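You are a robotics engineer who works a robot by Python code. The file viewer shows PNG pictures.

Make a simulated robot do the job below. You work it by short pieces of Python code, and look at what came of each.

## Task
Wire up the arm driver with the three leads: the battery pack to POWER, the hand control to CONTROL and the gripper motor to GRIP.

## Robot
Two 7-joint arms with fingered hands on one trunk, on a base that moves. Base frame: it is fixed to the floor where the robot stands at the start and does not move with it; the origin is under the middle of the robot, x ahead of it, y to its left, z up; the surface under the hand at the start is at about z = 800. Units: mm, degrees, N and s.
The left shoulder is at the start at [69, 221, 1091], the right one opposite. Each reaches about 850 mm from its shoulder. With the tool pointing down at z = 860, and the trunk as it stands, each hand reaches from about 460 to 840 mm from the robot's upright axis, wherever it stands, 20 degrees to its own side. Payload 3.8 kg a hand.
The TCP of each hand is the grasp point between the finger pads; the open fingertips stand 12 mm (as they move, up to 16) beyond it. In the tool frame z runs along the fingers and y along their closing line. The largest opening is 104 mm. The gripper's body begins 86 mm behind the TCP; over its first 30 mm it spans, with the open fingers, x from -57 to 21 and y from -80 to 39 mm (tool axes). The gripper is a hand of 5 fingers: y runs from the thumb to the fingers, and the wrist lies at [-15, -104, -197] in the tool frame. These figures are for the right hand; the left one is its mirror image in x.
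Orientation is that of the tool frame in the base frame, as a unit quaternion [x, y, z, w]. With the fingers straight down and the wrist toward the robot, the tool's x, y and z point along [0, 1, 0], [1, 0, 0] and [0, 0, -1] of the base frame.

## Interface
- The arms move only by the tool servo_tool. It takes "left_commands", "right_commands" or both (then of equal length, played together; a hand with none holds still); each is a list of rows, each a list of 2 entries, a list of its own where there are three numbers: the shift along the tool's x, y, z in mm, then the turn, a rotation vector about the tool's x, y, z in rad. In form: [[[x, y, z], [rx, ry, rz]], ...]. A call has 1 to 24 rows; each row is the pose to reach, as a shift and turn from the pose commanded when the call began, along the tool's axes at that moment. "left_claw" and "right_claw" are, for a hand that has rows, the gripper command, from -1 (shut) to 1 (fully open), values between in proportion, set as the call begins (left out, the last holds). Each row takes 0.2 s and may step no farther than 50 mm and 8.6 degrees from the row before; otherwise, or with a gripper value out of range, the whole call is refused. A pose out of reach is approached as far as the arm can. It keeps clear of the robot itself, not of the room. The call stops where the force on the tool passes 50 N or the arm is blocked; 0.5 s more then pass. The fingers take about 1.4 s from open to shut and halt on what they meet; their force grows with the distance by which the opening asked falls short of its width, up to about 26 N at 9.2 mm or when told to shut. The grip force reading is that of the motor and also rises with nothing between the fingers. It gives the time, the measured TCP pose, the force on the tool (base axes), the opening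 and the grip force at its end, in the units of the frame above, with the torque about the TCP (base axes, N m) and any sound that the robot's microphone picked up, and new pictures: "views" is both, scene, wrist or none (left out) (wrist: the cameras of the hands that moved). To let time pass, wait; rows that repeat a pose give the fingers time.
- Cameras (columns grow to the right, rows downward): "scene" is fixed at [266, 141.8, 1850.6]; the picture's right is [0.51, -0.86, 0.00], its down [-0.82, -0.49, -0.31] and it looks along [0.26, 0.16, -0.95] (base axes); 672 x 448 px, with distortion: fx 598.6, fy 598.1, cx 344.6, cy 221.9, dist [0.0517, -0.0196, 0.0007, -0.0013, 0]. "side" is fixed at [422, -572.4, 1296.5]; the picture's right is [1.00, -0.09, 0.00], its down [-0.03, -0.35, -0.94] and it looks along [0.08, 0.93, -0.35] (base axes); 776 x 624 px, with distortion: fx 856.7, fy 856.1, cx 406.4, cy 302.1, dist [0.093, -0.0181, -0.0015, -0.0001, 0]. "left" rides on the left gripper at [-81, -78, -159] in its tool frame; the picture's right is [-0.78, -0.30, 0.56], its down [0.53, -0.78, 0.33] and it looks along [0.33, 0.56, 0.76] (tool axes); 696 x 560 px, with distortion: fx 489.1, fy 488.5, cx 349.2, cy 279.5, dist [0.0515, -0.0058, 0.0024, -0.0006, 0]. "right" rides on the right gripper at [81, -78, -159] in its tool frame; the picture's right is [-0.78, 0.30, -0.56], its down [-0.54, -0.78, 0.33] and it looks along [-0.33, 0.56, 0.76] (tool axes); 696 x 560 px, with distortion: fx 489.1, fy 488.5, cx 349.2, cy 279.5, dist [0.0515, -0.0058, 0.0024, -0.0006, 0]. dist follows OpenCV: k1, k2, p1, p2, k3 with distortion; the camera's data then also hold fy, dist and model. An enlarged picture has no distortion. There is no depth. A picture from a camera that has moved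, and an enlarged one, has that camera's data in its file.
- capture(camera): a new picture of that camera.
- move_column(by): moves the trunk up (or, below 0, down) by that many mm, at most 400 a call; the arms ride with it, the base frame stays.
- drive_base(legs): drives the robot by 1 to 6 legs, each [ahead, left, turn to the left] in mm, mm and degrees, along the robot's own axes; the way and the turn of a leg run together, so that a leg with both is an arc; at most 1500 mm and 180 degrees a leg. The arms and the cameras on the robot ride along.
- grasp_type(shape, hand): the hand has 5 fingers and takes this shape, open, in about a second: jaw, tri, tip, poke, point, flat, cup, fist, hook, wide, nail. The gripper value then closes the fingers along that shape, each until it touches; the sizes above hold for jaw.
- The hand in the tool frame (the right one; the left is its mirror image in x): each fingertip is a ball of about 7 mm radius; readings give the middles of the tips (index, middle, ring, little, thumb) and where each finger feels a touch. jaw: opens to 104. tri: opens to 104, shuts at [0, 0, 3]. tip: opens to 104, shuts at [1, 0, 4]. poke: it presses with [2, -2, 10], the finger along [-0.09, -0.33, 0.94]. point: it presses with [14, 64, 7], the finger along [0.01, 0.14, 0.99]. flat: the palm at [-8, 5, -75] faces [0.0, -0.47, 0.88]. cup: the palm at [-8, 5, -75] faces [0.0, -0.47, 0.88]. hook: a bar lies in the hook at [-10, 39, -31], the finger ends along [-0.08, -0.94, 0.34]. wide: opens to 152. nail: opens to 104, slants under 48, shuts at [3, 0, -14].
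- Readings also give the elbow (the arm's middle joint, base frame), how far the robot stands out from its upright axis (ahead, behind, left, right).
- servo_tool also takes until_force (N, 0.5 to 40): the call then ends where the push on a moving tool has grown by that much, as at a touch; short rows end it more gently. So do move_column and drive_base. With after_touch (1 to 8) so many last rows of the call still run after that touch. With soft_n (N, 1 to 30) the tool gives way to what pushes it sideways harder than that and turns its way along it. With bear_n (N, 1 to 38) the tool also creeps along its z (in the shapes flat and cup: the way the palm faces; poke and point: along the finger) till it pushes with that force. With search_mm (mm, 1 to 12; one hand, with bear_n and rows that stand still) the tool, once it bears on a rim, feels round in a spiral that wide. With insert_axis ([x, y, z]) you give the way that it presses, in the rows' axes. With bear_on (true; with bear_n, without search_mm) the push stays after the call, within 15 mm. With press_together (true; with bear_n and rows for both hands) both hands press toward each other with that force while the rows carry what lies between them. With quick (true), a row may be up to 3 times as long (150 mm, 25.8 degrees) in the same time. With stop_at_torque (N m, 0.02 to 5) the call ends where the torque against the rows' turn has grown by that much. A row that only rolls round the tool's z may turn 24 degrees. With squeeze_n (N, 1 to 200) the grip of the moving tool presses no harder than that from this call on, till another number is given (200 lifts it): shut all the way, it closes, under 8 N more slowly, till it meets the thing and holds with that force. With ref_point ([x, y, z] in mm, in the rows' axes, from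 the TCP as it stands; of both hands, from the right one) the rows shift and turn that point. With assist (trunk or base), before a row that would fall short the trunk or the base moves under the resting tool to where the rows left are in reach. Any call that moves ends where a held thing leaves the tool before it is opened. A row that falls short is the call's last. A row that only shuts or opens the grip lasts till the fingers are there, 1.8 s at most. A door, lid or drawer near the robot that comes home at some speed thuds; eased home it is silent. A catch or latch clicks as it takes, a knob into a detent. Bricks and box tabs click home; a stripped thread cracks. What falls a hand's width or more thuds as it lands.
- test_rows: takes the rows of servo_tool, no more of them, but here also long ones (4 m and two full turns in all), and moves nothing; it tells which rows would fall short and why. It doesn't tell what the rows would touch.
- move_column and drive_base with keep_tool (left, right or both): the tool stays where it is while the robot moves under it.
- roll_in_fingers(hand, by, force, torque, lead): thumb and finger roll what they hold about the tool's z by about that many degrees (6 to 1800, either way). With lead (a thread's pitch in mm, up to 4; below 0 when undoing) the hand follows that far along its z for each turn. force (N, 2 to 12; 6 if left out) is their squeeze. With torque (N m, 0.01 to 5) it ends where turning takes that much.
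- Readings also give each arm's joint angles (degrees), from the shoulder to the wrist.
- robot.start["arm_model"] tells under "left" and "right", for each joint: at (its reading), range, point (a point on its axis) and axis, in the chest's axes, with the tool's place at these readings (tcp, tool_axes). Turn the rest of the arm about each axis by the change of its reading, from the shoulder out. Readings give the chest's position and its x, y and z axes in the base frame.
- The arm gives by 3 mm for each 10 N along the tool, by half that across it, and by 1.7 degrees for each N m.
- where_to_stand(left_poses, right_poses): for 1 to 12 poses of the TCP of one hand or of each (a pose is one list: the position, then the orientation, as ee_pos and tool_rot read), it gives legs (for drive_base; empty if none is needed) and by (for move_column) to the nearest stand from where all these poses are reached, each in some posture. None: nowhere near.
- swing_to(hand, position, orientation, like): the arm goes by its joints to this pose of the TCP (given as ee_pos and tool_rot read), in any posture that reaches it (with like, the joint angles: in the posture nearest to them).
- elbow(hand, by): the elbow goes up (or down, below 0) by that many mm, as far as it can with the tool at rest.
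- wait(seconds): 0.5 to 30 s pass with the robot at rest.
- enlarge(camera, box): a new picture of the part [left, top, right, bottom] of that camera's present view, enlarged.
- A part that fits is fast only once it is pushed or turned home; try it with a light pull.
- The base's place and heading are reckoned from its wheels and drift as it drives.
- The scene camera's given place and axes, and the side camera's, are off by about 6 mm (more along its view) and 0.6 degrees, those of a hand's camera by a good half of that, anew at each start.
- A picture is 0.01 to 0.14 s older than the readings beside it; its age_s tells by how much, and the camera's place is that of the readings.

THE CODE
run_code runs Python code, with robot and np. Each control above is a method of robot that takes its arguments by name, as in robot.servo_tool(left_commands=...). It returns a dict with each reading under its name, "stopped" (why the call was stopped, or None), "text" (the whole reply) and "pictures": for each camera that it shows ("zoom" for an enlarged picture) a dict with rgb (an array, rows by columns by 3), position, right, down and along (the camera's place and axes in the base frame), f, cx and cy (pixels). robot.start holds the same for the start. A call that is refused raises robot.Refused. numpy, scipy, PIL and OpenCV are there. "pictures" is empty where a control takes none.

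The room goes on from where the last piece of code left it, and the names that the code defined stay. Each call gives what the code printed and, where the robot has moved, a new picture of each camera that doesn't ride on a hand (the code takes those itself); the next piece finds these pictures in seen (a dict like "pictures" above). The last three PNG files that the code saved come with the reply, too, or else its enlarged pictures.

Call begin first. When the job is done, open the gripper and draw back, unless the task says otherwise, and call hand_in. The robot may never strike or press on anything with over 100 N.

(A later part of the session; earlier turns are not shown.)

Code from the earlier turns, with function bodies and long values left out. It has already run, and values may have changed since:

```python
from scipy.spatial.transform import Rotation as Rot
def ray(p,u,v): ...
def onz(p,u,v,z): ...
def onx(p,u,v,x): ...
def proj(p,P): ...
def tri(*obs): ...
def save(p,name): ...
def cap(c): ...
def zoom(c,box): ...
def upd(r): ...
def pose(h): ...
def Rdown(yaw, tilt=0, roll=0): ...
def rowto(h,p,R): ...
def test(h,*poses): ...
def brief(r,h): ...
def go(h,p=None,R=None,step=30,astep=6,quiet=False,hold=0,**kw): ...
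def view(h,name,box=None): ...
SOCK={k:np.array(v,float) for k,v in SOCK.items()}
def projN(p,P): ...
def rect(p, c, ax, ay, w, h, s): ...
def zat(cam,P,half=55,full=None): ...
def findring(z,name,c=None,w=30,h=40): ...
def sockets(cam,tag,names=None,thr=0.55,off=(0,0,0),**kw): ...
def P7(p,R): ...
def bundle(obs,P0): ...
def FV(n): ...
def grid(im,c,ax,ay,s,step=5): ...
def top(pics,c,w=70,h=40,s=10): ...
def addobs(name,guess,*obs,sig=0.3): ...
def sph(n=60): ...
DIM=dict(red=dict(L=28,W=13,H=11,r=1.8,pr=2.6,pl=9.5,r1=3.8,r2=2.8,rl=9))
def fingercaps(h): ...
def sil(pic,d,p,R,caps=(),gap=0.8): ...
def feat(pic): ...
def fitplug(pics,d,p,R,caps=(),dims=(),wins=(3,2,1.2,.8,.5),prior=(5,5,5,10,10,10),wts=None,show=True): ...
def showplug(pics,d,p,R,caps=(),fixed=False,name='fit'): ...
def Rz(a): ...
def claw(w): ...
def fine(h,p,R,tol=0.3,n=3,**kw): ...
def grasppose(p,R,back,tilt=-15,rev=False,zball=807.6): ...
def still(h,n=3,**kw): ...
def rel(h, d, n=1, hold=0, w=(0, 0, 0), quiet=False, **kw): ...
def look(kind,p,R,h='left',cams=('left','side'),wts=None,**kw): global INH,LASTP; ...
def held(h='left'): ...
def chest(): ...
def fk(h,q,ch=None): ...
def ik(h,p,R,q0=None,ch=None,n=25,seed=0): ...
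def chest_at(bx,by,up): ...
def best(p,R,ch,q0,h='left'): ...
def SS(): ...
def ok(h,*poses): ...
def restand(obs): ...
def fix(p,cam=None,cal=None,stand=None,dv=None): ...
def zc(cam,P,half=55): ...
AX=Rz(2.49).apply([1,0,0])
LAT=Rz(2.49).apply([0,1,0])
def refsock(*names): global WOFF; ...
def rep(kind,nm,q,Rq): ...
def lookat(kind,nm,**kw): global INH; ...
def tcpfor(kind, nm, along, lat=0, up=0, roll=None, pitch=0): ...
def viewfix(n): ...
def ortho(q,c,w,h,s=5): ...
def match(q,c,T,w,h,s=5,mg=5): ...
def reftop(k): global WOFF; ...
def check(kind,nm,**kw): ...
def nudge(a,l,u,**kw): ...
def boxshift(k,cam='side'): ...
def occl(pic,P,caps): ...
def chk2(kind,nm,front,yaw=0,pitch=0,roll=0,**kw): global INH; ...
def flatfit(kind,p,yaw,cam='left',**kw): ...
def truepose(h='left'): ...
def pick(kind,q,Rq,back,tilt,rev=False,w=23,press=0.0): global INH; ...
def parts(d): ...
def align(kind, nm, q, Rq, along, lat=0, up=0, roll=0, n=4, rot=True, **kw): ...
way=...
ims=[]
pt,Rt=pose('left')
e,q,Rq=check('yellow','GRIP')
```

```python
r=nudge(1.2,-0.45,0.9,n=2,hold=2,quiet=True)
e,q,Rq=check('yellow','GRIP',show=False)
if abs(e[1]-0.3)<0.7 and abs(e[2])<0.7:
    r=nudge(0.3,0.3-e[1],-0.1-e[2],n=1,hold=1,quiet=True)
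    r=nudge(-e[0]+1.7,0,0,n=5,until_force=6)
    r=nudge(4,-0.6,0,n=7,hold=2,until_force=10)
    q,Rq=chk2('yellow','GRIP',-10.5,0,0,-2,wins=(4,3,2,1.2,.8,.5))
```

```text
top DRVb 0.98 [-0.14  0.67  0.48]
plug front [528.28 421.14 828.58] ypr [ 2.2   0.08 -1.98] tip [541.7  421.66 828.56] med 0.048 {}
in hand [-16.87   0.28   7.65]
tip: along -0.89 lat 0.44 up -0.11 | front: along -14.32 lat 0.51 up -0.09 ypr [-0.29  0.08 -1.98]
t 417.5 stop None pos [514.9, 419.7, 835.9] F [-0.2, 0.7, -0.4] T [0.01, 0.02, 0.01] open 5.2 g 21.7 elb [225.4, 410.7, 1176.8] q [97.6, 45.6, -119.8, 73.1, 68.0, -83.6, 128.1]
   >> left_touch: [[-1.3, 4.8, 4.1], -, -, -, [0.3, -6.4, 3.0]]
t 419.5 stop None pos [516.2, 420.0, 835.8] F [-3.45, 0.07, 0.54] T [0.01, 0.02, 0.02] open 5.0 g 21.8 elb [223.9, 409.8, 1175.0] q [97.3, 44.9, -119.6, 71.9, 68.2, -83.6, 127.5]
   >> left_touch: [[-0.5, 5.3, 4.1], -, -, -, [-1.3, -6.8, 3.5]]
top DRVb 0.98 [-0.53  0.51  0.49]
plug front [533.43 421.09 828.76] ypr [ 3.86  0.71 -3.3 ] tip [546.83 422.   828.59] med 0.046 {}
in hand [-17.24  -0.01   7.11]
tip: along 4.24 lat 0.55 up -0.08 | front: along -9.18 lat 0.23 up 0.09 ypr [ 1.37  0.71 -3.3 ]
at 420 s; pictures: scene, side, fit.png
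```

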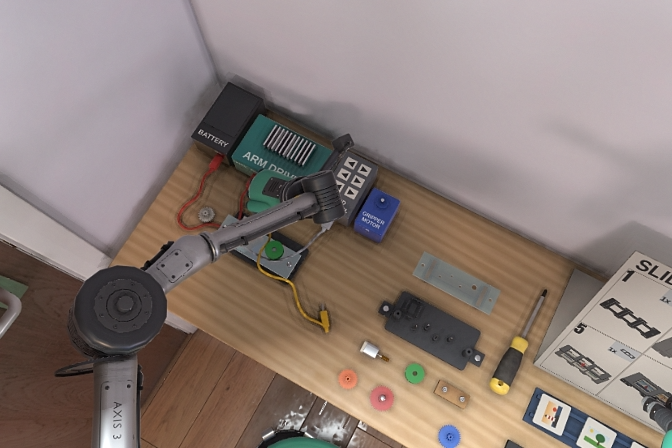

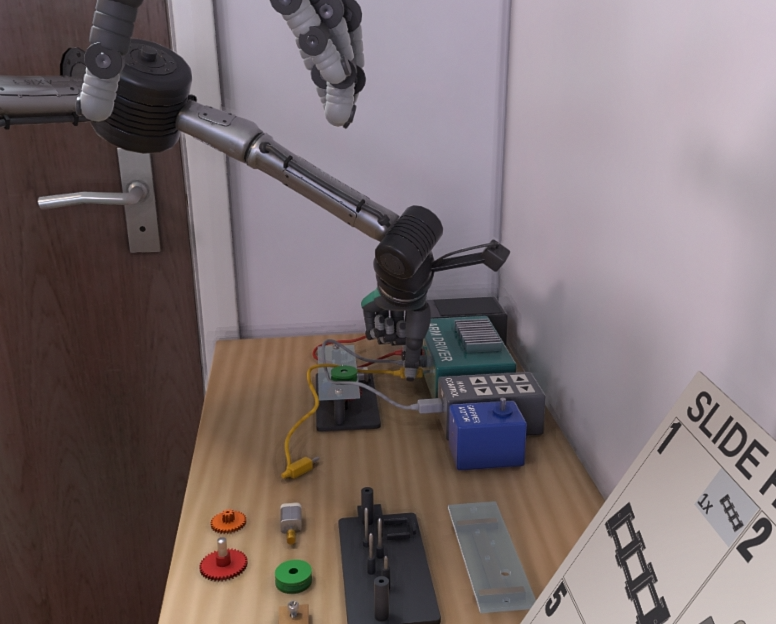

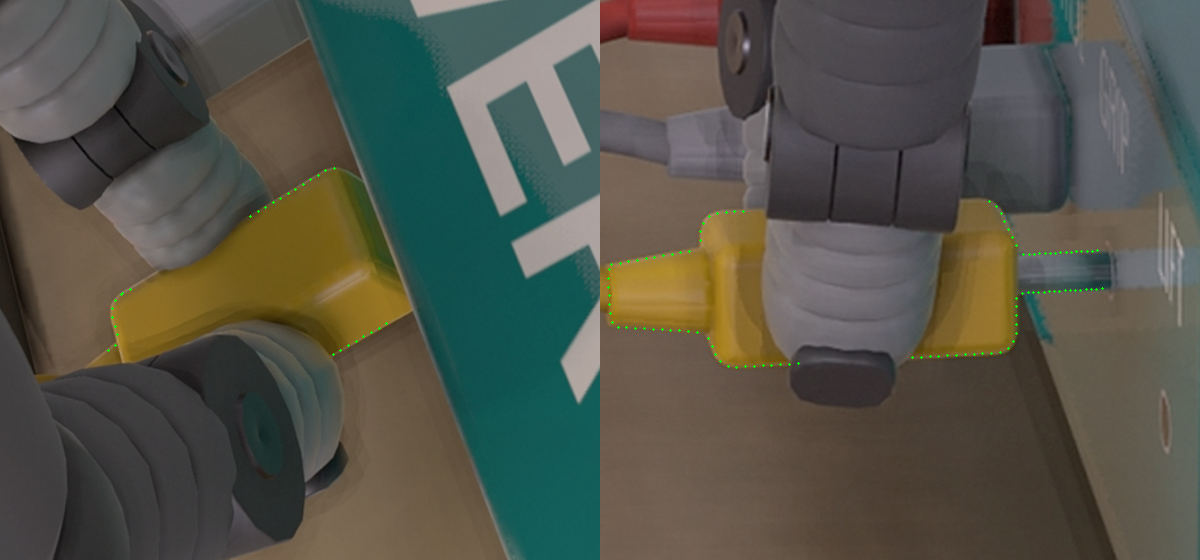

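```python
r=nudge(7,-0.1,-0.2,n=10,hold=2,until_force=8)
if not r['stopped']:
    r=nudge(4.5,-0.3,0,n=8,hold=3,until_force=8)
q,Rq=chk2('yellow','GRIP',-0.8,0,0,-2,wins=(3,2,1.2,.8,.5))
```

```text
t 422.1 stop None pos [522.6, 420.4, 836.0] F [-8.12, 0.39, 0.31] T [-0.03, 0.02, 0.01] open 4.9 g 22.3 elb [231.7, 402.6, 1173.2] q [96.6, 43.7, -119.1, 69.4, 68.6, -83.4, 126.4]
   >> left_touch: [[-1.2, 6.1, 3.8], -, -, -, [-0.1, -6.4, 3.4]]
t 424.5 stop None pos [525.5, 420.2, 836.1] F [-7.64, 1.0, 0.08] T [0.01, 0.04, 0.01] open 4.7 g 22.1 elb [232.5, 402.1, 1173.8] q [96.3, 42.9, -118.8, 68.0, 68.8, -83.3, 125.7]
   >> left_touch: [[-1.4, 6.5, 4.6], -, -, -, [-0.3, -5.8, 2.9]]
   >> heard: snap
top DRVb 0.96 [-0.65  0.51  0.57]
plug front [542.32 422.37 828.56] ypr [ 4.52  1.07 -0.7 ] tip [555.7  423.43 828.31] med 0.047 {}
in hand [-16.9    1.08   7.58]
tip: along 13.17 lat 1.60 up -0.37 | front: along -0.25 lat 1.12 up -0.12 ypr [ 2.03  1.07 -0.7 ]
at 425 s; pictures: scene, side, fit.png
```

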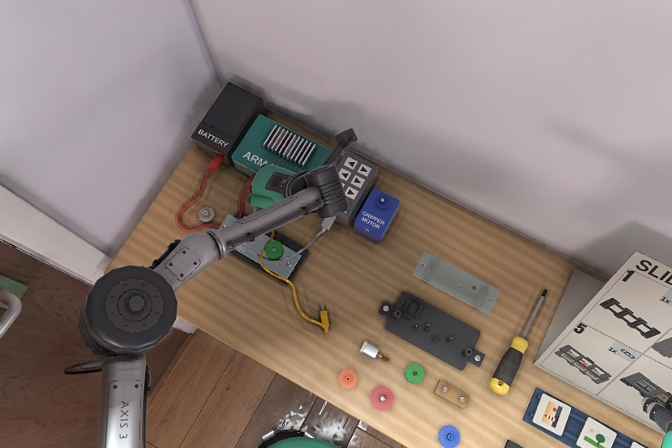

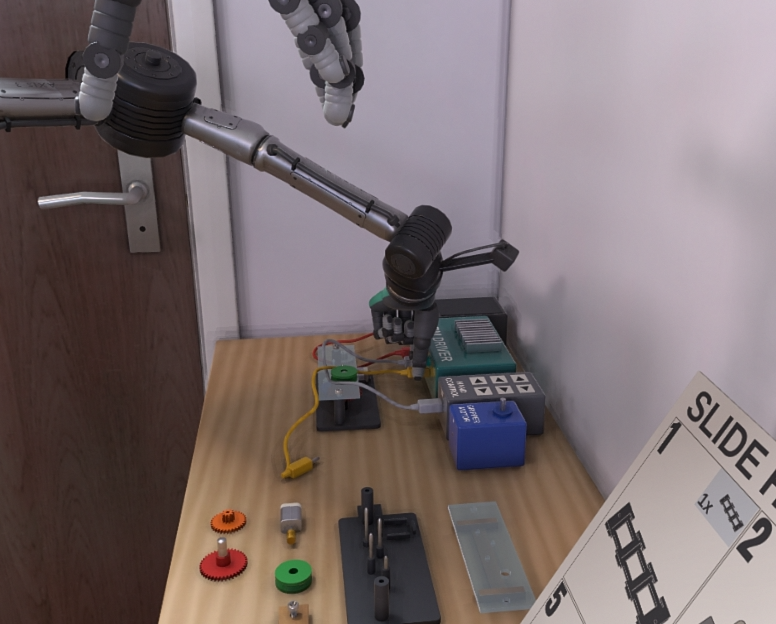

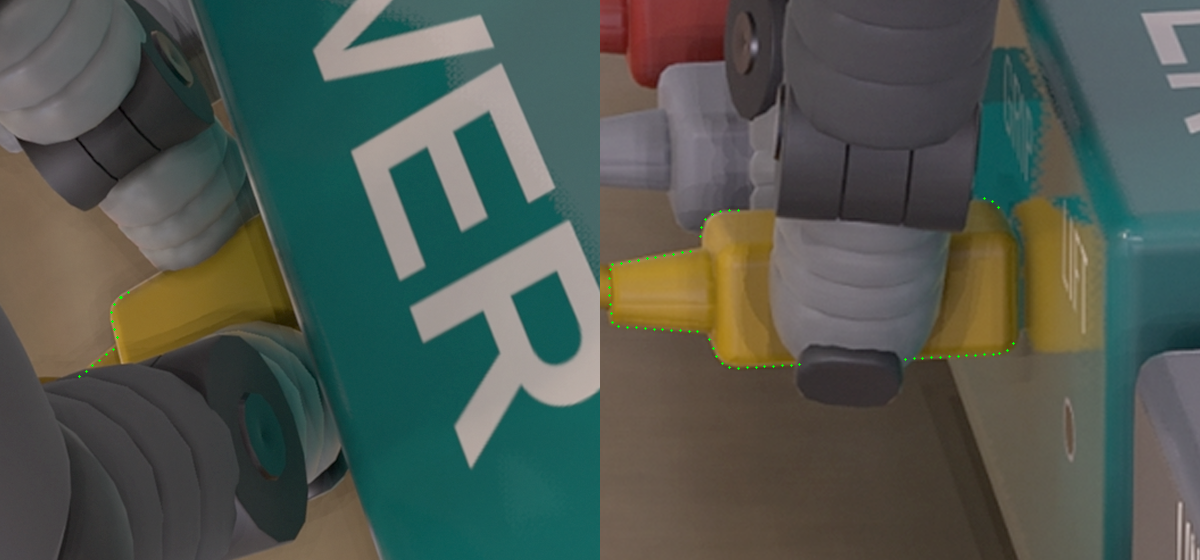

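```python
r=nudge(1.5,0,0,n=3,hold=2,until_force=6)
r=nudge(-6,0.8,0,n=6,hold=3)
r=still('left',4,left_claw=claw(15))
r=nudge(-2,0,14,n=6,until_force=4)
if not r['stopped']:
    r=nudge(-15,-10,65,n=4,hold=1)
    WOFF=np.zeros(3)
    s_,d_=SS();b,e_=tri((s_,325,319),(d_,301,465));print(b,e_)
    tp,e_=tri((s_,324,305),(d_,319,459));yaw=np.degrees(np.arctan2(*(tp-b)[1::-1]));print(tp,e_,yaw)
    way=[([450,330,925],Rdown(105,-8)),([b[0]-3,b[1]-3,862],Rdown(yaw+90,-6)),([b[0]-3,b[1]-3,811],Rdown(yaw+90,-6))]
    if ok('left',*way):
        for w in way[:2]: r=go('left',*w,step=20,astep=5,hold=1,left_claw=claw(22))
        q,Rq,_=flatfit('yellow',b+Rz(yaw).apply([14,0,0]),yaw,wins=(5,4,3,2,1.2,.8,.5))
        view('left','a')
```

```text
t 425.7 stop None pos [526.0, 420.4, 835.9] F [-9.31, 0.43, -0.36] T [0.02, 0.0, 0.03] open 4.7 g 22.4 elb [231.0, 400.4, 1171.4] q [96.2, 42.7, -118.7, 67.7, 68.9, -83.3, 125.5]
   >> left_touch: [[-1.4, 6.3, 4.4], -, -, -, [-0.1, -5.4, 3.3]]
t 427.6 stop None pos [525.1, 420.7, 836.3] F [-0.63, -0.92, 0.5] T [-0.04, 0.03, -0.01] open 4.7 g 21.7 elb [229.1, 402.4, 1171.2] q [96.4, 43.6, -118.7, 69.1, 68.3, -83.1, 126.1]
   >> left_touch: [[-1.3, 5.8, 4.3], -, -, -, [-1.3, -7.1, 2.5]]
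t 430.3 stop None pos [524.8, 420.9, 836.5] F [-0.13, -1.16, 0.73] T [0.01, -0.01, 0.05] open 16.3 g 0.0 elb [229.1, 402.4, 1171.2] q [96.4, 43.7, -118.7, 69.1, 68.3, -83.2, 126.2]
   >> left_touch: [[-1.4, 24.1, -0.1], -, -, -, -]
t 432.0 stop None pos [523.0, 422.0, 849.0] F [0.4, -0.3, 0.4] T [-0.02, -0.02, -0.01] open 14.4 g 0.1 elb [226.9, 409.7, 1178.5] q [98.0, 45.1, -118.2, 71.3, 68.1, -84.9, 126.0]
t 433.2 stop None pos [508.6, 410.8, 914.5] F [0.5, 0.2, -0.1] T [0.01, -0.04, -0.02] open 15.8 g 0.1 elb [209.6, 427.7, 1209.5] q [106.6, 49.9, -117.7, 81.4, 69.2, -92.7, 126.3]
[384.27 242.63 808.1 ] [0.64, 0.64]
[403.74 257.04 805.95] [0.05, 0.05] 36.50395890547544
left hand would fall short: row 2, 3 (row 2: joint 6, 7 at its end (1 is at the shoulder); short by 57.0 mm and 9.0 degrees; another posture of the arm reaches the last pose; with assist the robot looks for a place from which the rows are in reach)
at 433 s; pictures: scene, side
```

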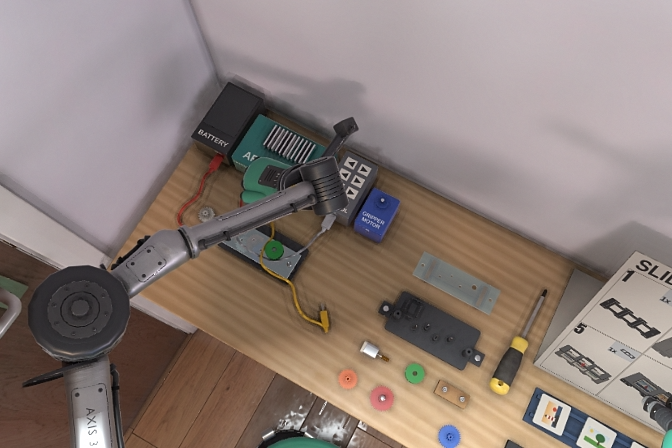

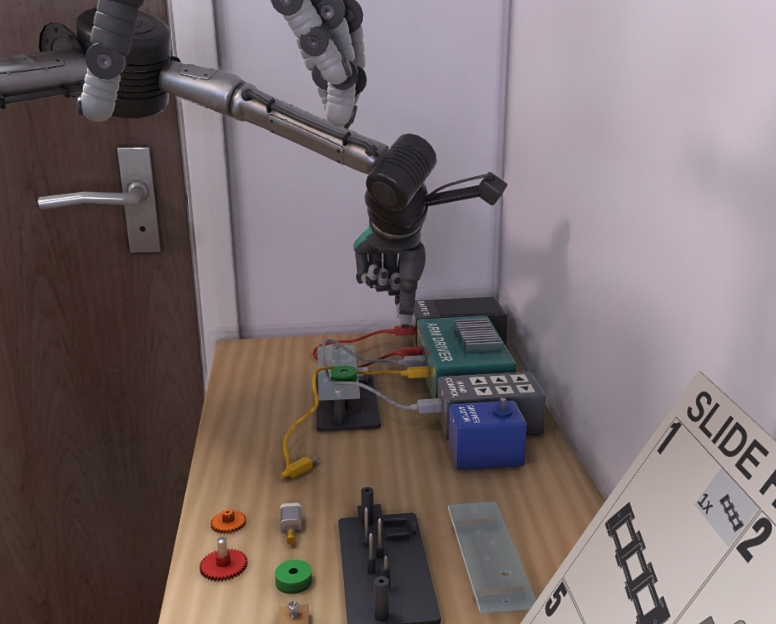

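```python
zs=zc('scene',b,50);save(top([zs],[385,250,808],w=120,h=120,s=5),'a')
for p in ([381,240,811],[381,240,862]):
    print(p)
    for q_,mg,e_ in sorted(ik('left',np.array(p,float),Rdown(126.5,-6),n=24),key=lambda x:-x[1])[:6]: print('   ',q_.round(),round(mg),e_.round())
print('rev')
for p,R in (([381,240,811],Rdown(-53.5,6)),([530,257,836],Rdown(-87.5,6))):
    for q_,mg,e_ in sorted(ik('left',np.array(p,float),R,n=16),key=lambda x:-x[1])[:3]: print('   ',q_.round(),round(mg),e_.round())
```

```text
[381, 240, 811]
    [  79.   40.  -98.   96. -107.  110.    8.] 5 [ 230.  387. 1110.]
    [  92.   37. -115.   96.   83. -101. -170.] 2 [ 248.  376. 1155.]
    [  88.   38. -109.   96.   80. -104. -171.] 1 [ 242.  381. 1140.]
[381, 240, 862]
    [  91.   41. -105.  101.  -98.  110.    9.] 5 [ 237.  393. 1157.]
    [  99.   39. -115.  101.   88. -104. -170.] 2 [ 244.  385. 1187.]
    [ 101.   38. -118.  101.   90. -103. -170.] 2 [ 246.  382. 1193.]
    [ 111.   33. -130.  101.   98.  -94. -171.] 1 [ 253.  362. 1233.]
    [  88.   42. -102.  101.   81. -112. -171.] 1 [ 234.  395. 1147.]
rev
    [   1.   11.   12.  118. -139.   89.  125.] 25 [  6. 284. 898.]
    [ -47.  126.   10.  118. -154.    2. -124.] 10 [ 158.  454. 1266.]
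    [  53.   79.  -75.  118. -106.   33.  163.] 9 [  68.  502. 1131.]
    [ 65.  46. -64.  64. 106. -70. -84.] 45 [ 198.  413. 1082.]
    [  94.   46. -116.   64.  -37.   55.   84.] 31 [ 222.  413. 1164.]
    [  67.  -17.   67.   64.  -26. -107. -126.] 6 [ 257.  163. 1055.]
at 433 s; pictures: a.png
```

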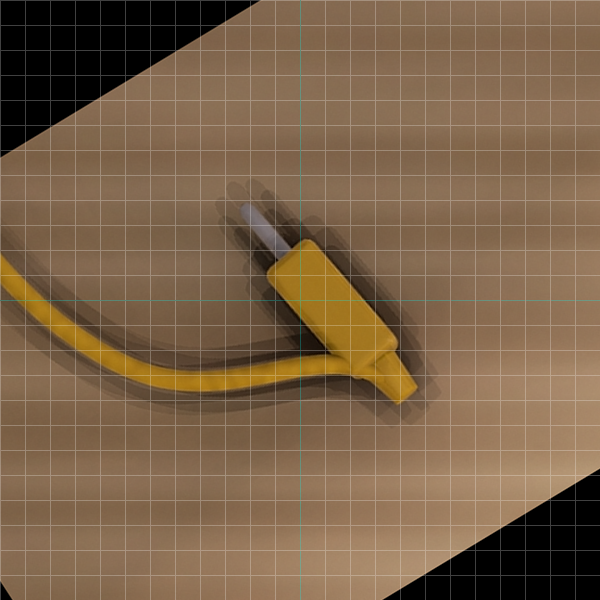

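```python
Rn=Rdown(55,-6)
way=[([430,320,915],Rn),([393,279,850],Rn),([393,279,813.5],Rn),([404,232,813.5],Rn)]
if ok('left',*way):
    r=go('left',*way[0],step=20,astep=5,left_claw=claw(3))
    r=go('left',*way[1],step=12,hold=2)
    cp=cap('left');pt=np.array(cp['position'])-pose('left')[1].apply([-81.2,-77.8,-158.6]);pt=(pt+pose('left')[0])/2;print(pt)
    r=rel('left',np.array([393,279,814.5])-pt,n=14,hold=1,until_force=2.5)
    save(cap('left'),'a')
    if not r['stopped']:
        r=rel('left',[11,-45,0],n=16,hold=1,until_force=3)
    r=rel('left',[-2,8,40],n=5,hold=2)
    save(cap('left'),'b')
```

```text
t 435.4 stop None pos [431.3, 321.3, 915.8] F [0.0, -0.6, 0.1] T [-0.01, 0.0, -0.01] open 2.7 g 0.2 elb [126.1, 486.1, 1210.9] q [113.3, 68.9, -122.9, 122.6, 49.1, -82.1, 117.8]
   err [1.3 1.3 0.8] [ 0.18 -0.07  0.03]
t 438.3 stop None pos [393.2, 278.2, 849.2] F [0.02, 0.11, -0.36] T [0.01, 0.01, 0.0] open 2.7 g 0.1 elb [157.2, 472.4, 1184.8] q [103.8, 63.1, -124.8, 127.0, 41.1, -83.9, 132.3]
   err [ 0.2 -0.8 -0.8] [ 0.18 -0.07  0.03]
[393.36 277.59 848.35]
t 441.4 stop None pos [391.6, 278.7, 816.8] F [-0.3, 0.1, 0.3] T [0.03, -0.01, 0.0] open 2.7 g 0.0 elb [163.8, 465.3, 1168.0] q [94.9, 61.7, -121.9, 123.1, 36.0, -82.0, 133.8]
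t 445.0 stop None pos [403.4, 232.8, 816.1] F [0.0, 0.1, 0.1] T [0.04, -0.02, 0.01] open 2.6 g 0.1 elb [198.5, 433.8, 1160.3] q [92.2, 52.5, -118.1, 119.9, 39.2, -86.1, 137.6]
t 446.5 stop None pos [402.3, 241.4, 854.5] F [0.27, -0.1, 0.23] T [0.02, 0.02, 0.0] open 2.6 g 0.1 elb [180.9, 454.0, 1177.7] q [97.5, 56.7, -116.8, 124.6, 43.0, -88.6, 134.0]
at 447 s; pictures: scene, side, a.png, b.png
```

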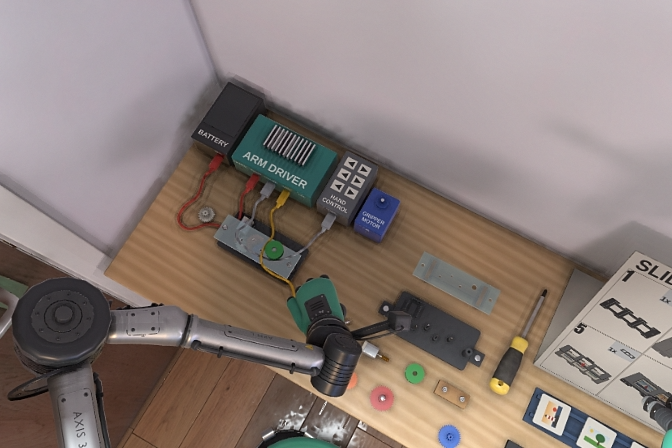

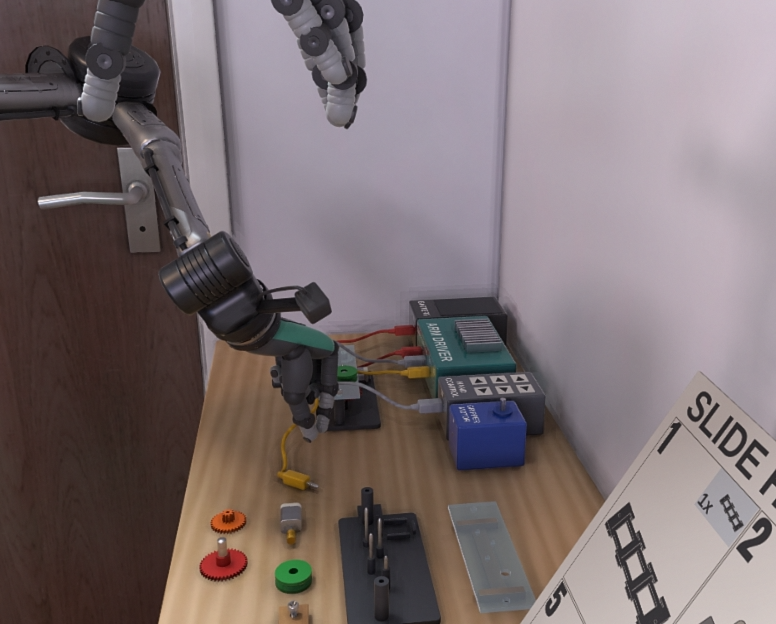

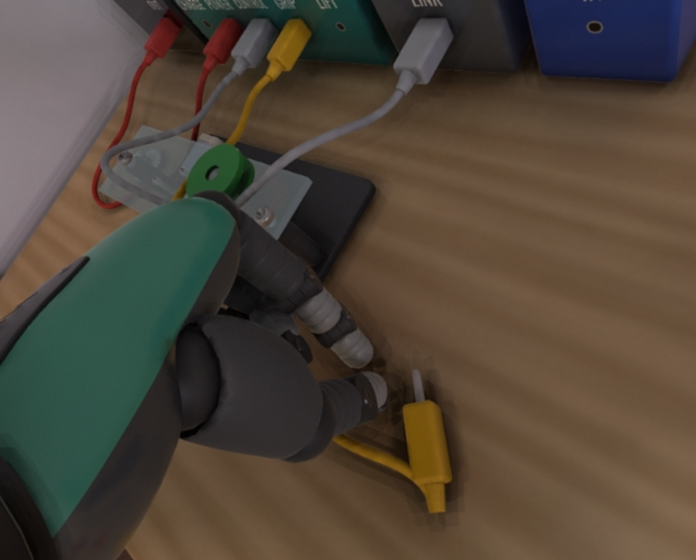

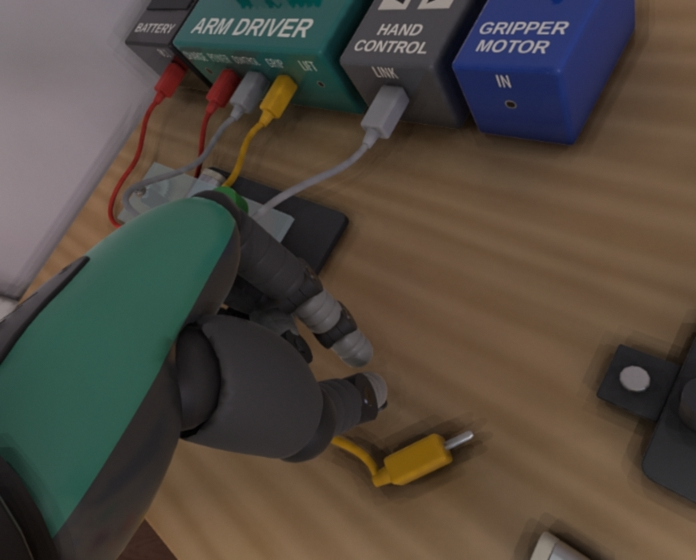

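```python
b_=fix(dict(cap('left'),cam='left'));f=onz(b_,445,448,807);tp=onz(b_,472,434,806);bk=onz(b_,378,479,806);yaw=np.degrees(np.arctan2(*(tp-bk)[1::-1]));print(f,yaw)
q,Rq,_=flatfit('yellow',f,yaw,wins=(4,3,2,1.2,.8,.5))
pg,Rg=grasppose(q,Rq,17,-8,zball=808);print(pg)
if ok('left',(pg+[0,0,16],Rg),(pg-[0,0,3],Rg)):
    r=go('left',pg+[0,0,40],Rg,step=12,astep=4,left_claw=claw(22))
    res_=pick('yellow',q,Rq,17,-8,w=22)
    if res_:
        r=still('left',3,left_claw=-1,squeeze_n=18)
        r=rel('left',[3,3,20],n=5,hold=2)
        q,Rq,d=look('yellow',*held())
```

```text
[391.59 210.31 807.  ] -34.439277143839796
plug front [392.21 210.79 806.1 ] ypr [-33.74  -0.     0.  ] tip [403.38 203.33 806.1 ] med 0.061 {}
[377.36 221.31 811.47]
t 447.5 stop None pos [377.3, 219.6, 853.5] F [0.1, 0.1, 0.9] T [-0.01, 0.01, 0.02] open 20.7 g 0.1 elb [186.2, 447.1, 1167.2] q [95.2, 55.9, -116.3, 129.5, 41.0, -92.0, 141.2]
   err [-0.06 -1.71  2.03] [-0.25 -0.07  0.27]
t 448.9 stop None pos [377.4, 221.4, 826.5] F [-0.11, -0.3, -0.3] T [0.02, -0.02, 0.0] open 20.9 g 0.0 elb [190.9, 443.0, 1161.5] q [93.1, 54.2, -118.8, 126.7, 38.2, -89.3, 143.1]
   err [ 0.04  0.09 -0.97] [-0.4   0.21  0.14]
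plug front [391.7  211.27 806.1 ] ypr [-33.65   0.    -0.  ] tip [402.88 203.83 806.1 ] med 0.056 {}
delta [  0.5    0.56 -15.63]
t 451.1 stop None pos [376.7, 223.5, 816.6] F [-0.4, 0.2, 0.4] T [0.01, 0.02, 0.01] open 20.9 g 0.1 elb [192.6, 439.8, 1153.6] q [91.6, 53.7, -119.3, 125.5, 36.9, -88.5, 143.7]
t 453.5 stop stopped in row 9 (left hand): the force on the tool changed by as much as was asked; the commanded pose now lies on the row's line, as far along as the tool got pos [377.3, 222.9, 811.4] F [0.2, -0.1, 0.1] T [-0.02, 0.01, 0.0] open 21.5 g 0.0 elb [194.4, 440.9, 1153.8] q [91.1, 53.4, -119.3, 124.9, 36.5, -88.1, 143.8]
   >> stopped in row 9 (left hand): the force on the tool changed by as much as was asked; the commanded pose now lies on the row's line, as far along as the tool got
t 455.7 stop None pos [377.4, 222.9, 811.0] F [0.0, 0.09, 0.36] T [0.03, -0.02, -0.02] open 6.0 g 26.1 elb [194.4, 440.9, 1153.8] q [91.0, 53.4, -119.3, 124.9, 36.4, -88.1, 143.9]
   >> left_touch: [[-1.1, 5.1, 3.9], -, -, -, [-0.3, -6.6, 2.3]]
t 456.8 stop None pos [377.4, 222.9, 811.0] F [-0.17, 0.17, -0.1] T [-0.01, -0.01, 0.03] open 6.6 g 17.8 elb [194.4, 440.9, 1153.8] q [91.0, 53.4, -119.3, 124.9, 36.4, -88.1, 143.9]
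   >> left_touch: [[-1.4, 4.0, 4.0], -, -, -, [-0.1, -7.2, 1.7]]
t 458.3 stop None pos [379.0, 226.1, 831.1] F [0.22, -0.14, 0.08] T [-0.01, 0.01, -0.01] open 6.6 g 18.0 elb [190.0, 448.5, 1159.4] q [93.0, 55.3, -117.9, 126.7, 38.4, -89.3, 141.0]
   >> left_touch: [[-0.6, 4.6, 3.7], -, -, -, [0.2, -6.4, 1.9]]
plug front [394.59 214.1  825.31] ypr [-36.55  -0.92   1.99] tip [405.38 206.1  825.53] med 0.078 {}
in hand [-18.69  -1.2    8.38]
at 458 s; pictures: scene, side, fit.png
```

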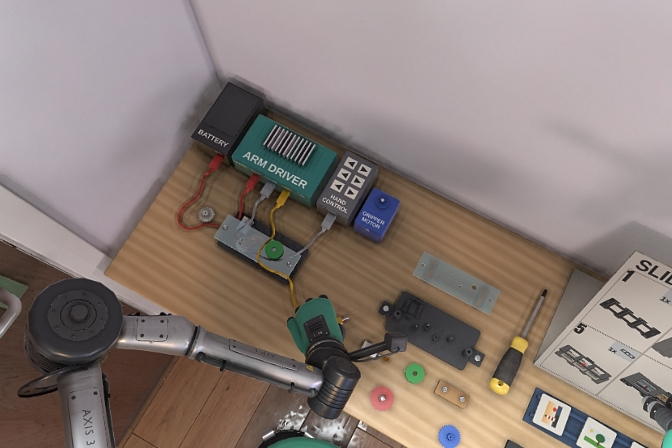

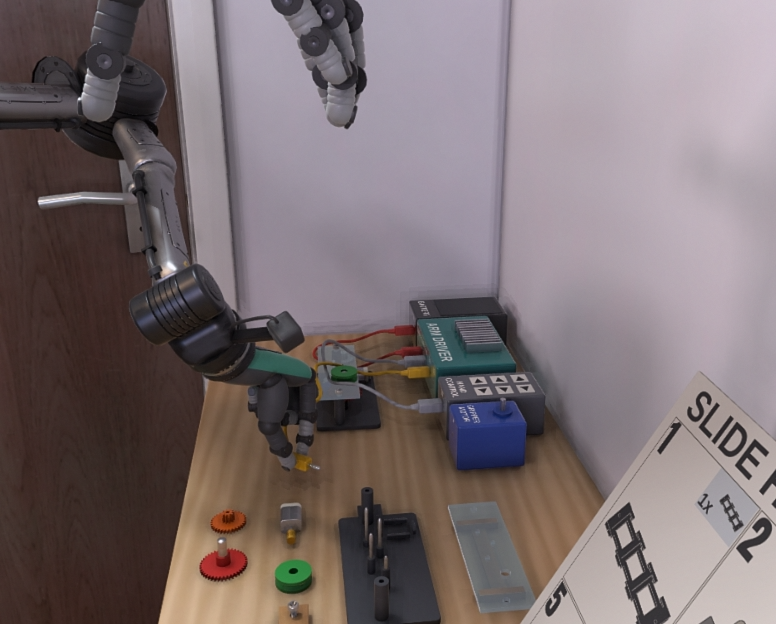

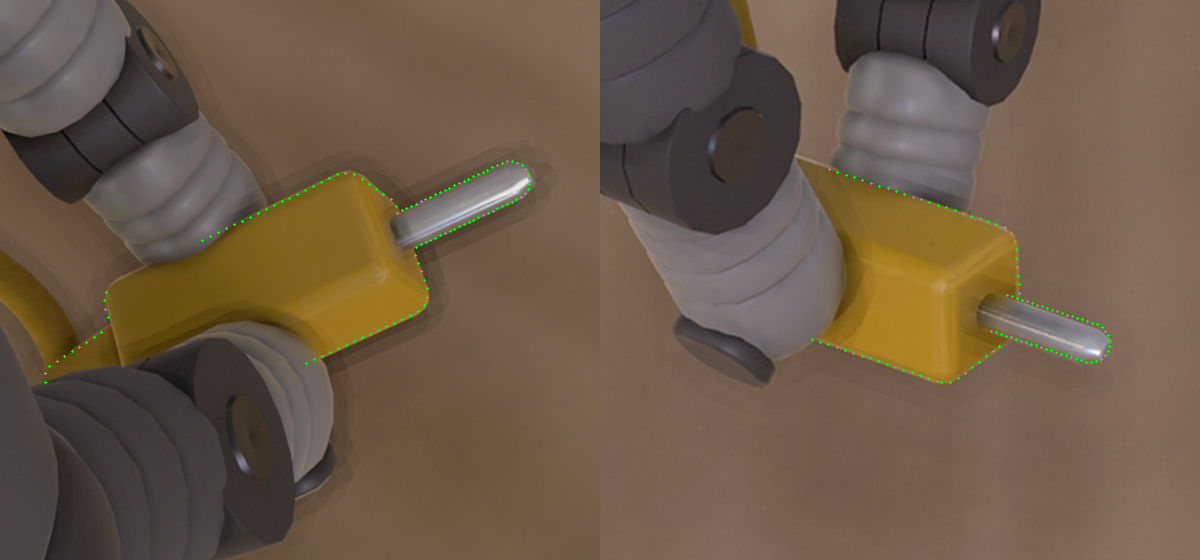

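```python
way=[([410,250,890],Rdown(65,-8)),([465,262,915],Rdown(88,-7)),([500,255,850],Rdown(93,-6))]
if ok('left',*way):
    for w in way:
        r=go('left',*w,step=7,astep=3,hold=1,until_force=4)
        if r['stopped'] or 'out of reach' in r['text']:break
    r=still('left',2)
    e,q,Rq=check('yellow','IN',wins=(4,3,2,1.2,.8,.5))
    save(zc('side',[450,330,840],100),'a')
```

```text
t 461.8 stop None pos [409.3, 249.8, 892.0] F [-0.3, -0.3, -0.9] T [-0.03, -0.01, -0.04] open 6.5 g 18.1 elb [183.5, 452.7, 1180.0] q [98.2, 56.9, -111.3, 123.6, 49.0, -95.2, 139.0]
   >> left_touch: [[-0.8, 4.4, 3.7], -, -, -, [0.4, -5.9, 3.1]]
   err [-0.7 -0.2  2. ] [0.23 0.09 0.48]
t 464.7 stop None pos [466.5, 261.8, 913.2] F [0.2, -1.3, -0.5] T [-0.03, -0.03, 0.0] open 6.5 g 18.0 elb [223.0, 412.8, 1189.2] q [98.2, 46.1, -105.4, 103.3, 62.4, -103.2, 147.5]
   >> left_touch: [[-1.4, 4.6, 4.5], -, -, -, [0.0, -7.3, 2.9]]
   err [ 1.5 -0.2 -1.8] [-0.44 -0.33 -0.21]
t 467.9 stop None pos [498.7, 255.5, 850.2] F [-0.7, -0.1, 0.4] T [-0.04, -0.03, -0.01] open 6.8 g 18.0 elb [252.1, 367.9, 1157.1] q [91.0, 36.1, -106.7, 86.1, 62.0, -98.2, 148.6]
   >> left_touch: [[-0.6, 4.9, 3.7], -, -, -, [-1.2, -6.6, 3.1]]
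   err [-1.3  0.5  0.2] [-0.04 -0.08 -0.02]
t 468.4 stop None pos [498.6, 255.6, 850.6] F [-0.02, -0.17, -0.11] T [0.01, -0.01, 0.01] open 6.8 g 18.1 elb [250.9, 372.5, 1156.4] q [91.0, 36.1, -106.7, 86.2, 62.0, -98.2, 148.6]
   >> left_touch: [[-1.0, 4.5, 4.4], -, -, -, [-1.5, -6.6, 2.5]]
top MOT 0.95 [0.66 1.4  0.67]
plug front [517.49 255.89 842.54] ypr [ 1.23  2.17 -0.75] tip [530.91 256.17 842.04] med 0.071 {}
in hand [-17.92  -0.69  10.01]
tip: along -18.97 lat -0.16 up 13.21 | front: along -32.39 lat 0.13 up 13.72 ypr [-1.26  2.17 -0.75]
at 468 s; pictures: scene, side, fit.png, a.png
```

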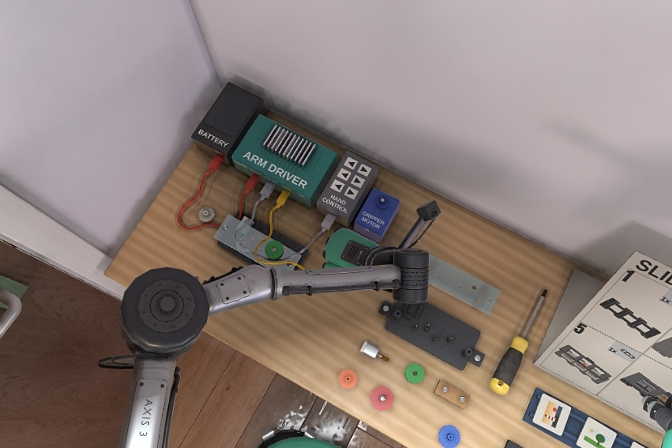

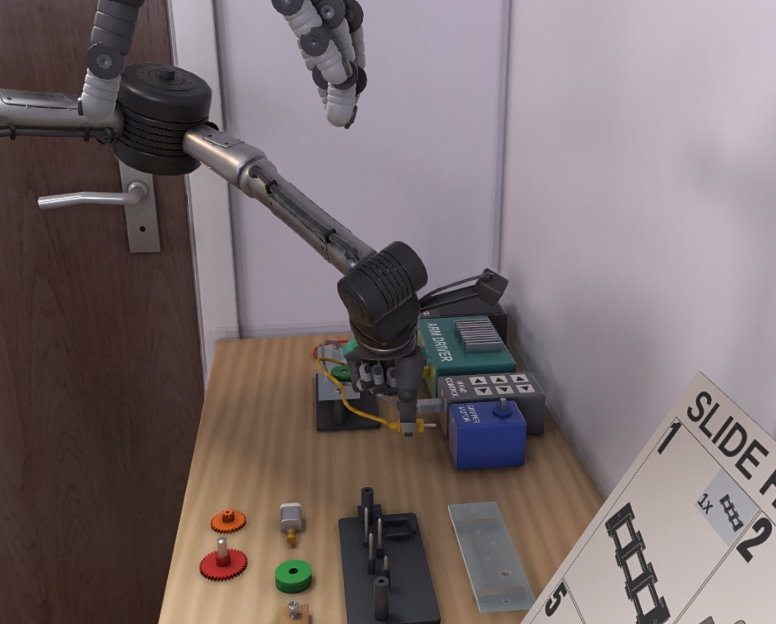

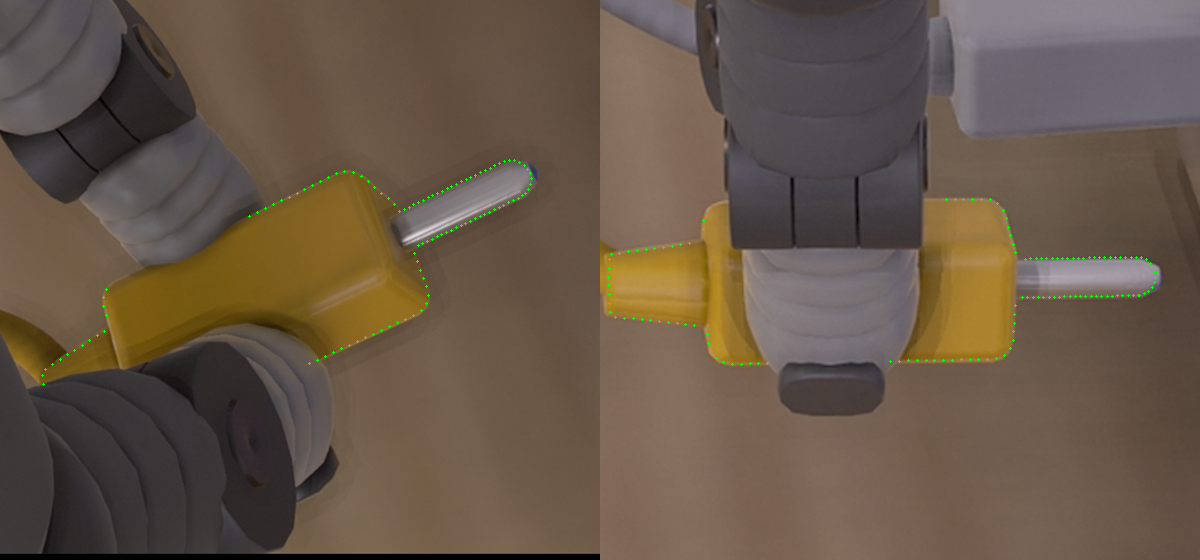

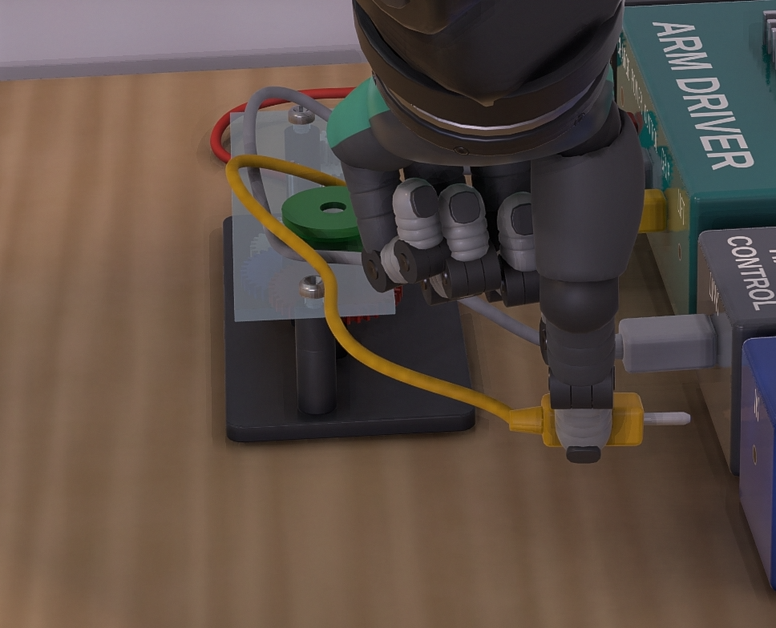

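```python
r=align('yellow','IN',q,Rq,-6,roll=None,n=8,until_force=4)
r=still('left',3,left_claw=-1,squeeze_n=22)
e,q,Rq=check('yellow','IN',wins=(4,3,2,1.2,.8,.5),show=False)
r=align('yellow','IN',q,Rq,-2.5,lat=0.3,roll=None)
e,q,Rq=check('yellow','IN',show=False)
r=nudge(-e[0]-1.3,0.3-e[1],-e[2],n=2,hold=2,quiet=True)
e,q,Rq=check('yellow','IN')
```

```text
t 470.7 stop None pos [513.0, 255.0, 835.6] F [-0.1, 0.07, 0.15] T [0.0, 0.02, -0.01] open 6.8 g 18.1 elb [255.0, 364.0, 1147.7] q [89.1, 34.0, -106.7, 82.2, 60.2, -96.1, 149.8]
   >> left_touch: [[-1.5, 5.1, 4.6], -, -, -, [-0.9, -7.4, 2.8]]
t 471.4 stop None pos [512.9, 255.3, 835.5] F [0.34, 0.22, -0.12] T [0.02, 0.02, 0.0] open 6.4 g 21.9 elb [255.0, 364.0, 1147.7] q [89.1, 34.0, -106.7, 82.2, 60.2, -96.1, 149.8]
   >> left_touch: [[-1.5, 5.6, 3.6], -, -, -, [0.2, -6.6, 3.3]]
top MOT 0.94 [-0.09  1.33  0.69]
plug front [531.26 256.25 829.04] ypr [2.   0.21 0.31] tip [544.68 256.71 828.99] med 0.071 {}
in hand [-17.26  -0.37   9.04]
tip: along -5.19 lat -0.22 up 0.16 | front: along -18.62 lat -0.11 up 0.21 ypr [-0.49  0.21  0.31]
t 472.7 stop None pos [515.2, 256.1, 836.6] F [-0.47, 0.31, 0.06] T [-0.02, 0.01, 0.0] open 6.4 g 21.9 elb [255.9, 360.5, 1148.6] q [89.0, 33.7, -106.6, 81.3, 60.3, -96.2, 149.8]
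   >> left_touch: [[-1.1, 5.1, 3.3], -, -, -, [-1.6, -6.6, 2.5]]
top MOT 0.95 [0.73 2.81 1.36]
plug front [532.83 256.75 828.95] ypr [ 2.28  0.07 -0.67] tip [546.25 257.29 828.93] med 0.055 {}
in hand [-16.36  -0.71  10.07]
tip: along -3.60 lat 0.28 up 0.11 | front: along -17.03 lat 0.33 up 0.12 ypr [-0.21  0.07 -0.67]
top MOT 0.96 [0.39 1.34 0.64]
plug front [534.93 258.5  824.66] ypr [  6.15   7.74 -27.79] tip [548.16 259.93 822.85] med 0.109 {}
in hand [-17.36   1.34  12.19]
tip: along -1.57 lat 2.84 up -5.98 | front: along -14.85 lat 1.99 up -4.17 ypr [  3.66   7.74 -27.79]
at 474 s; pictures: scene, side, fit.png
```

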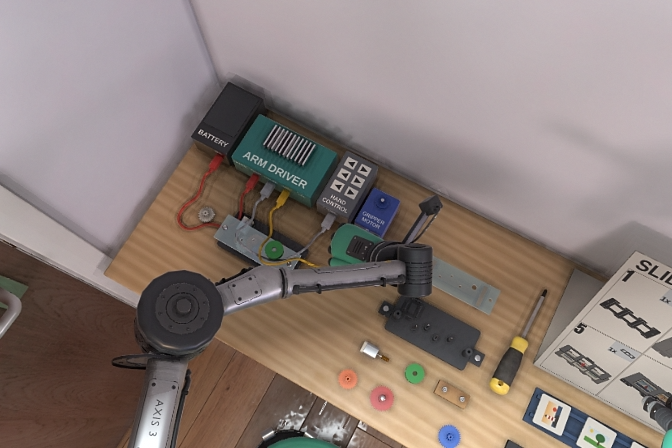

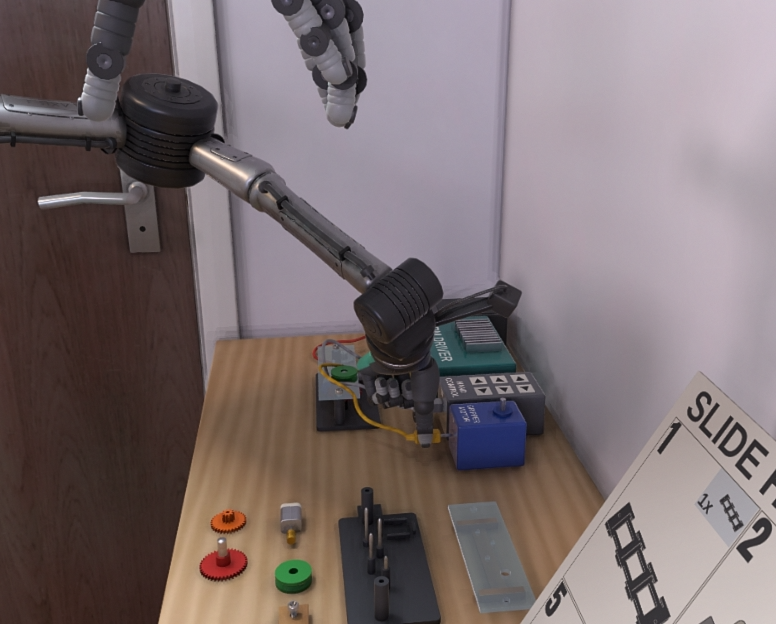

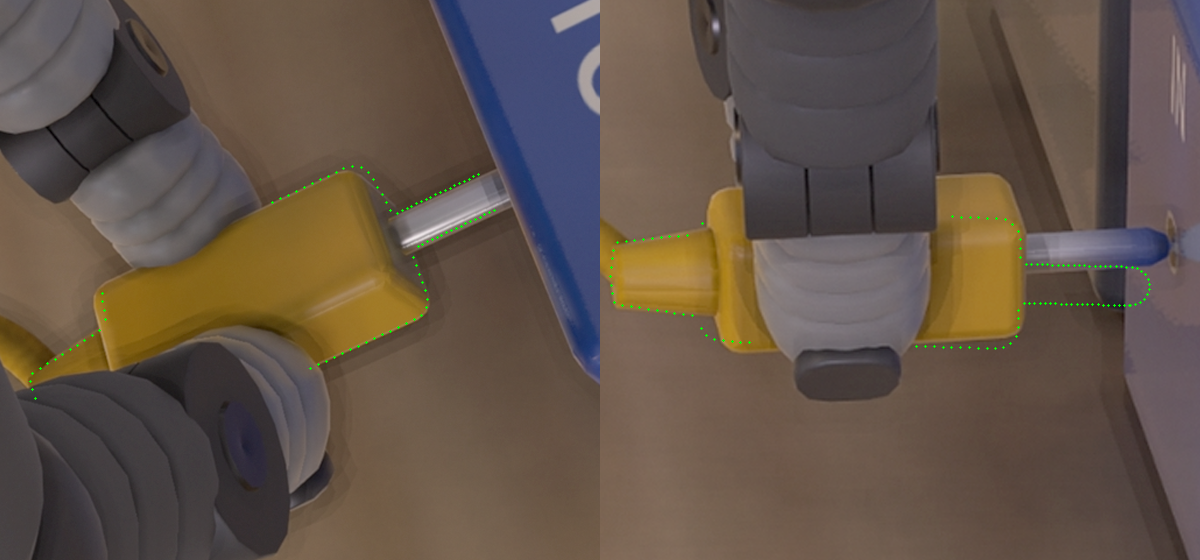

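```python
q,Rq=chk2('yellow','IN',-14.2,0,0,0,wins=(2,1.2,.8,.5))
e=q+Rq.apply([DIM['yellow']['pl'],0,0])-SOCK['IN'];e=np.array([e@AX,e@LAT,e[2]])
if abs(e[1]-0.3)<0.7 and abs(e[2])<0.7:
    r=nudge(0.1,0.3-e[1],-e[2],n=1,hold=1,quiet=True)
    r=nudge(-e[0]+1.7,0,0,n=5,until_force=6)
    r=nudge(4,-0.4,0,n=7,hold=2,until_force=10)
    q,Rq=chk2('yellow','IN',-9.7,0,0,0,wins=(3,2,1.2,.8,.5));boxshift('MOT')
```

```text
top MOT 0.96 [0.39 1.34 0.64]
plug front [535.59 256.59 828.7 ] ypr [ 2.29  0.14 -0.7 ] tip [549.01 257.13 828.66] med 0.053 {}
in hand [-18.42  -0.61   8.26]
tip: along -0.85 lat 0.00 up -0.16 | front: along -14.28 lat 0.05 up -0.13 ypr [-0.2   0.14 -0.7 ]
t 475.4 stop None pos [519.8, 255.6, 834.9] F [0.7, 1.1, -0.1] T [0.03, 0.0, 0.03] open 6.4 g 22.5 elb [257.3, 355.6, 1148.8] q [88.8, 32.9, -106.4, 79.8, 60.3, -95.9, 149.0]
   >> left_touch: [[-1.7, 4.7, 3.9], -, -, -, [-0.4, -7.1, 3.1]]
t 477.4 stop None pos [523.3, 256.1, 836.6] F [-4.08, 0.89, -0.14] T [0.0, 0.01, 0.0] open 6.4 g 22.0 elb [261.8, 353.6, 1144.8] q [88.7, 32.4, -106.2, 78.6, 60.3, -95.7, 148.4]
   >> left_touch: [[-1.4, 5.4, 4.0], -, -, -, [0.2, -7.5, 2.1]]
top MOT 0.95 [0.68 1.45 0.63]
plug front [540.39 257.25 828.87] ypr [2.49 0.59 0.15] tip [553.8  257.83 828.73] med 0.046 {}
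in hand [-15.88  -0.18  10.05]
tip: along 3.97 lat 0.50 up -0.10 | front: along -9.46 lat 0.50 up 0.04 ypr [0.   0.59 0.15]
MOT side 0.95 along -0.13 lat -0.57
at 477 s; pictures: scene, side, fit.png
```

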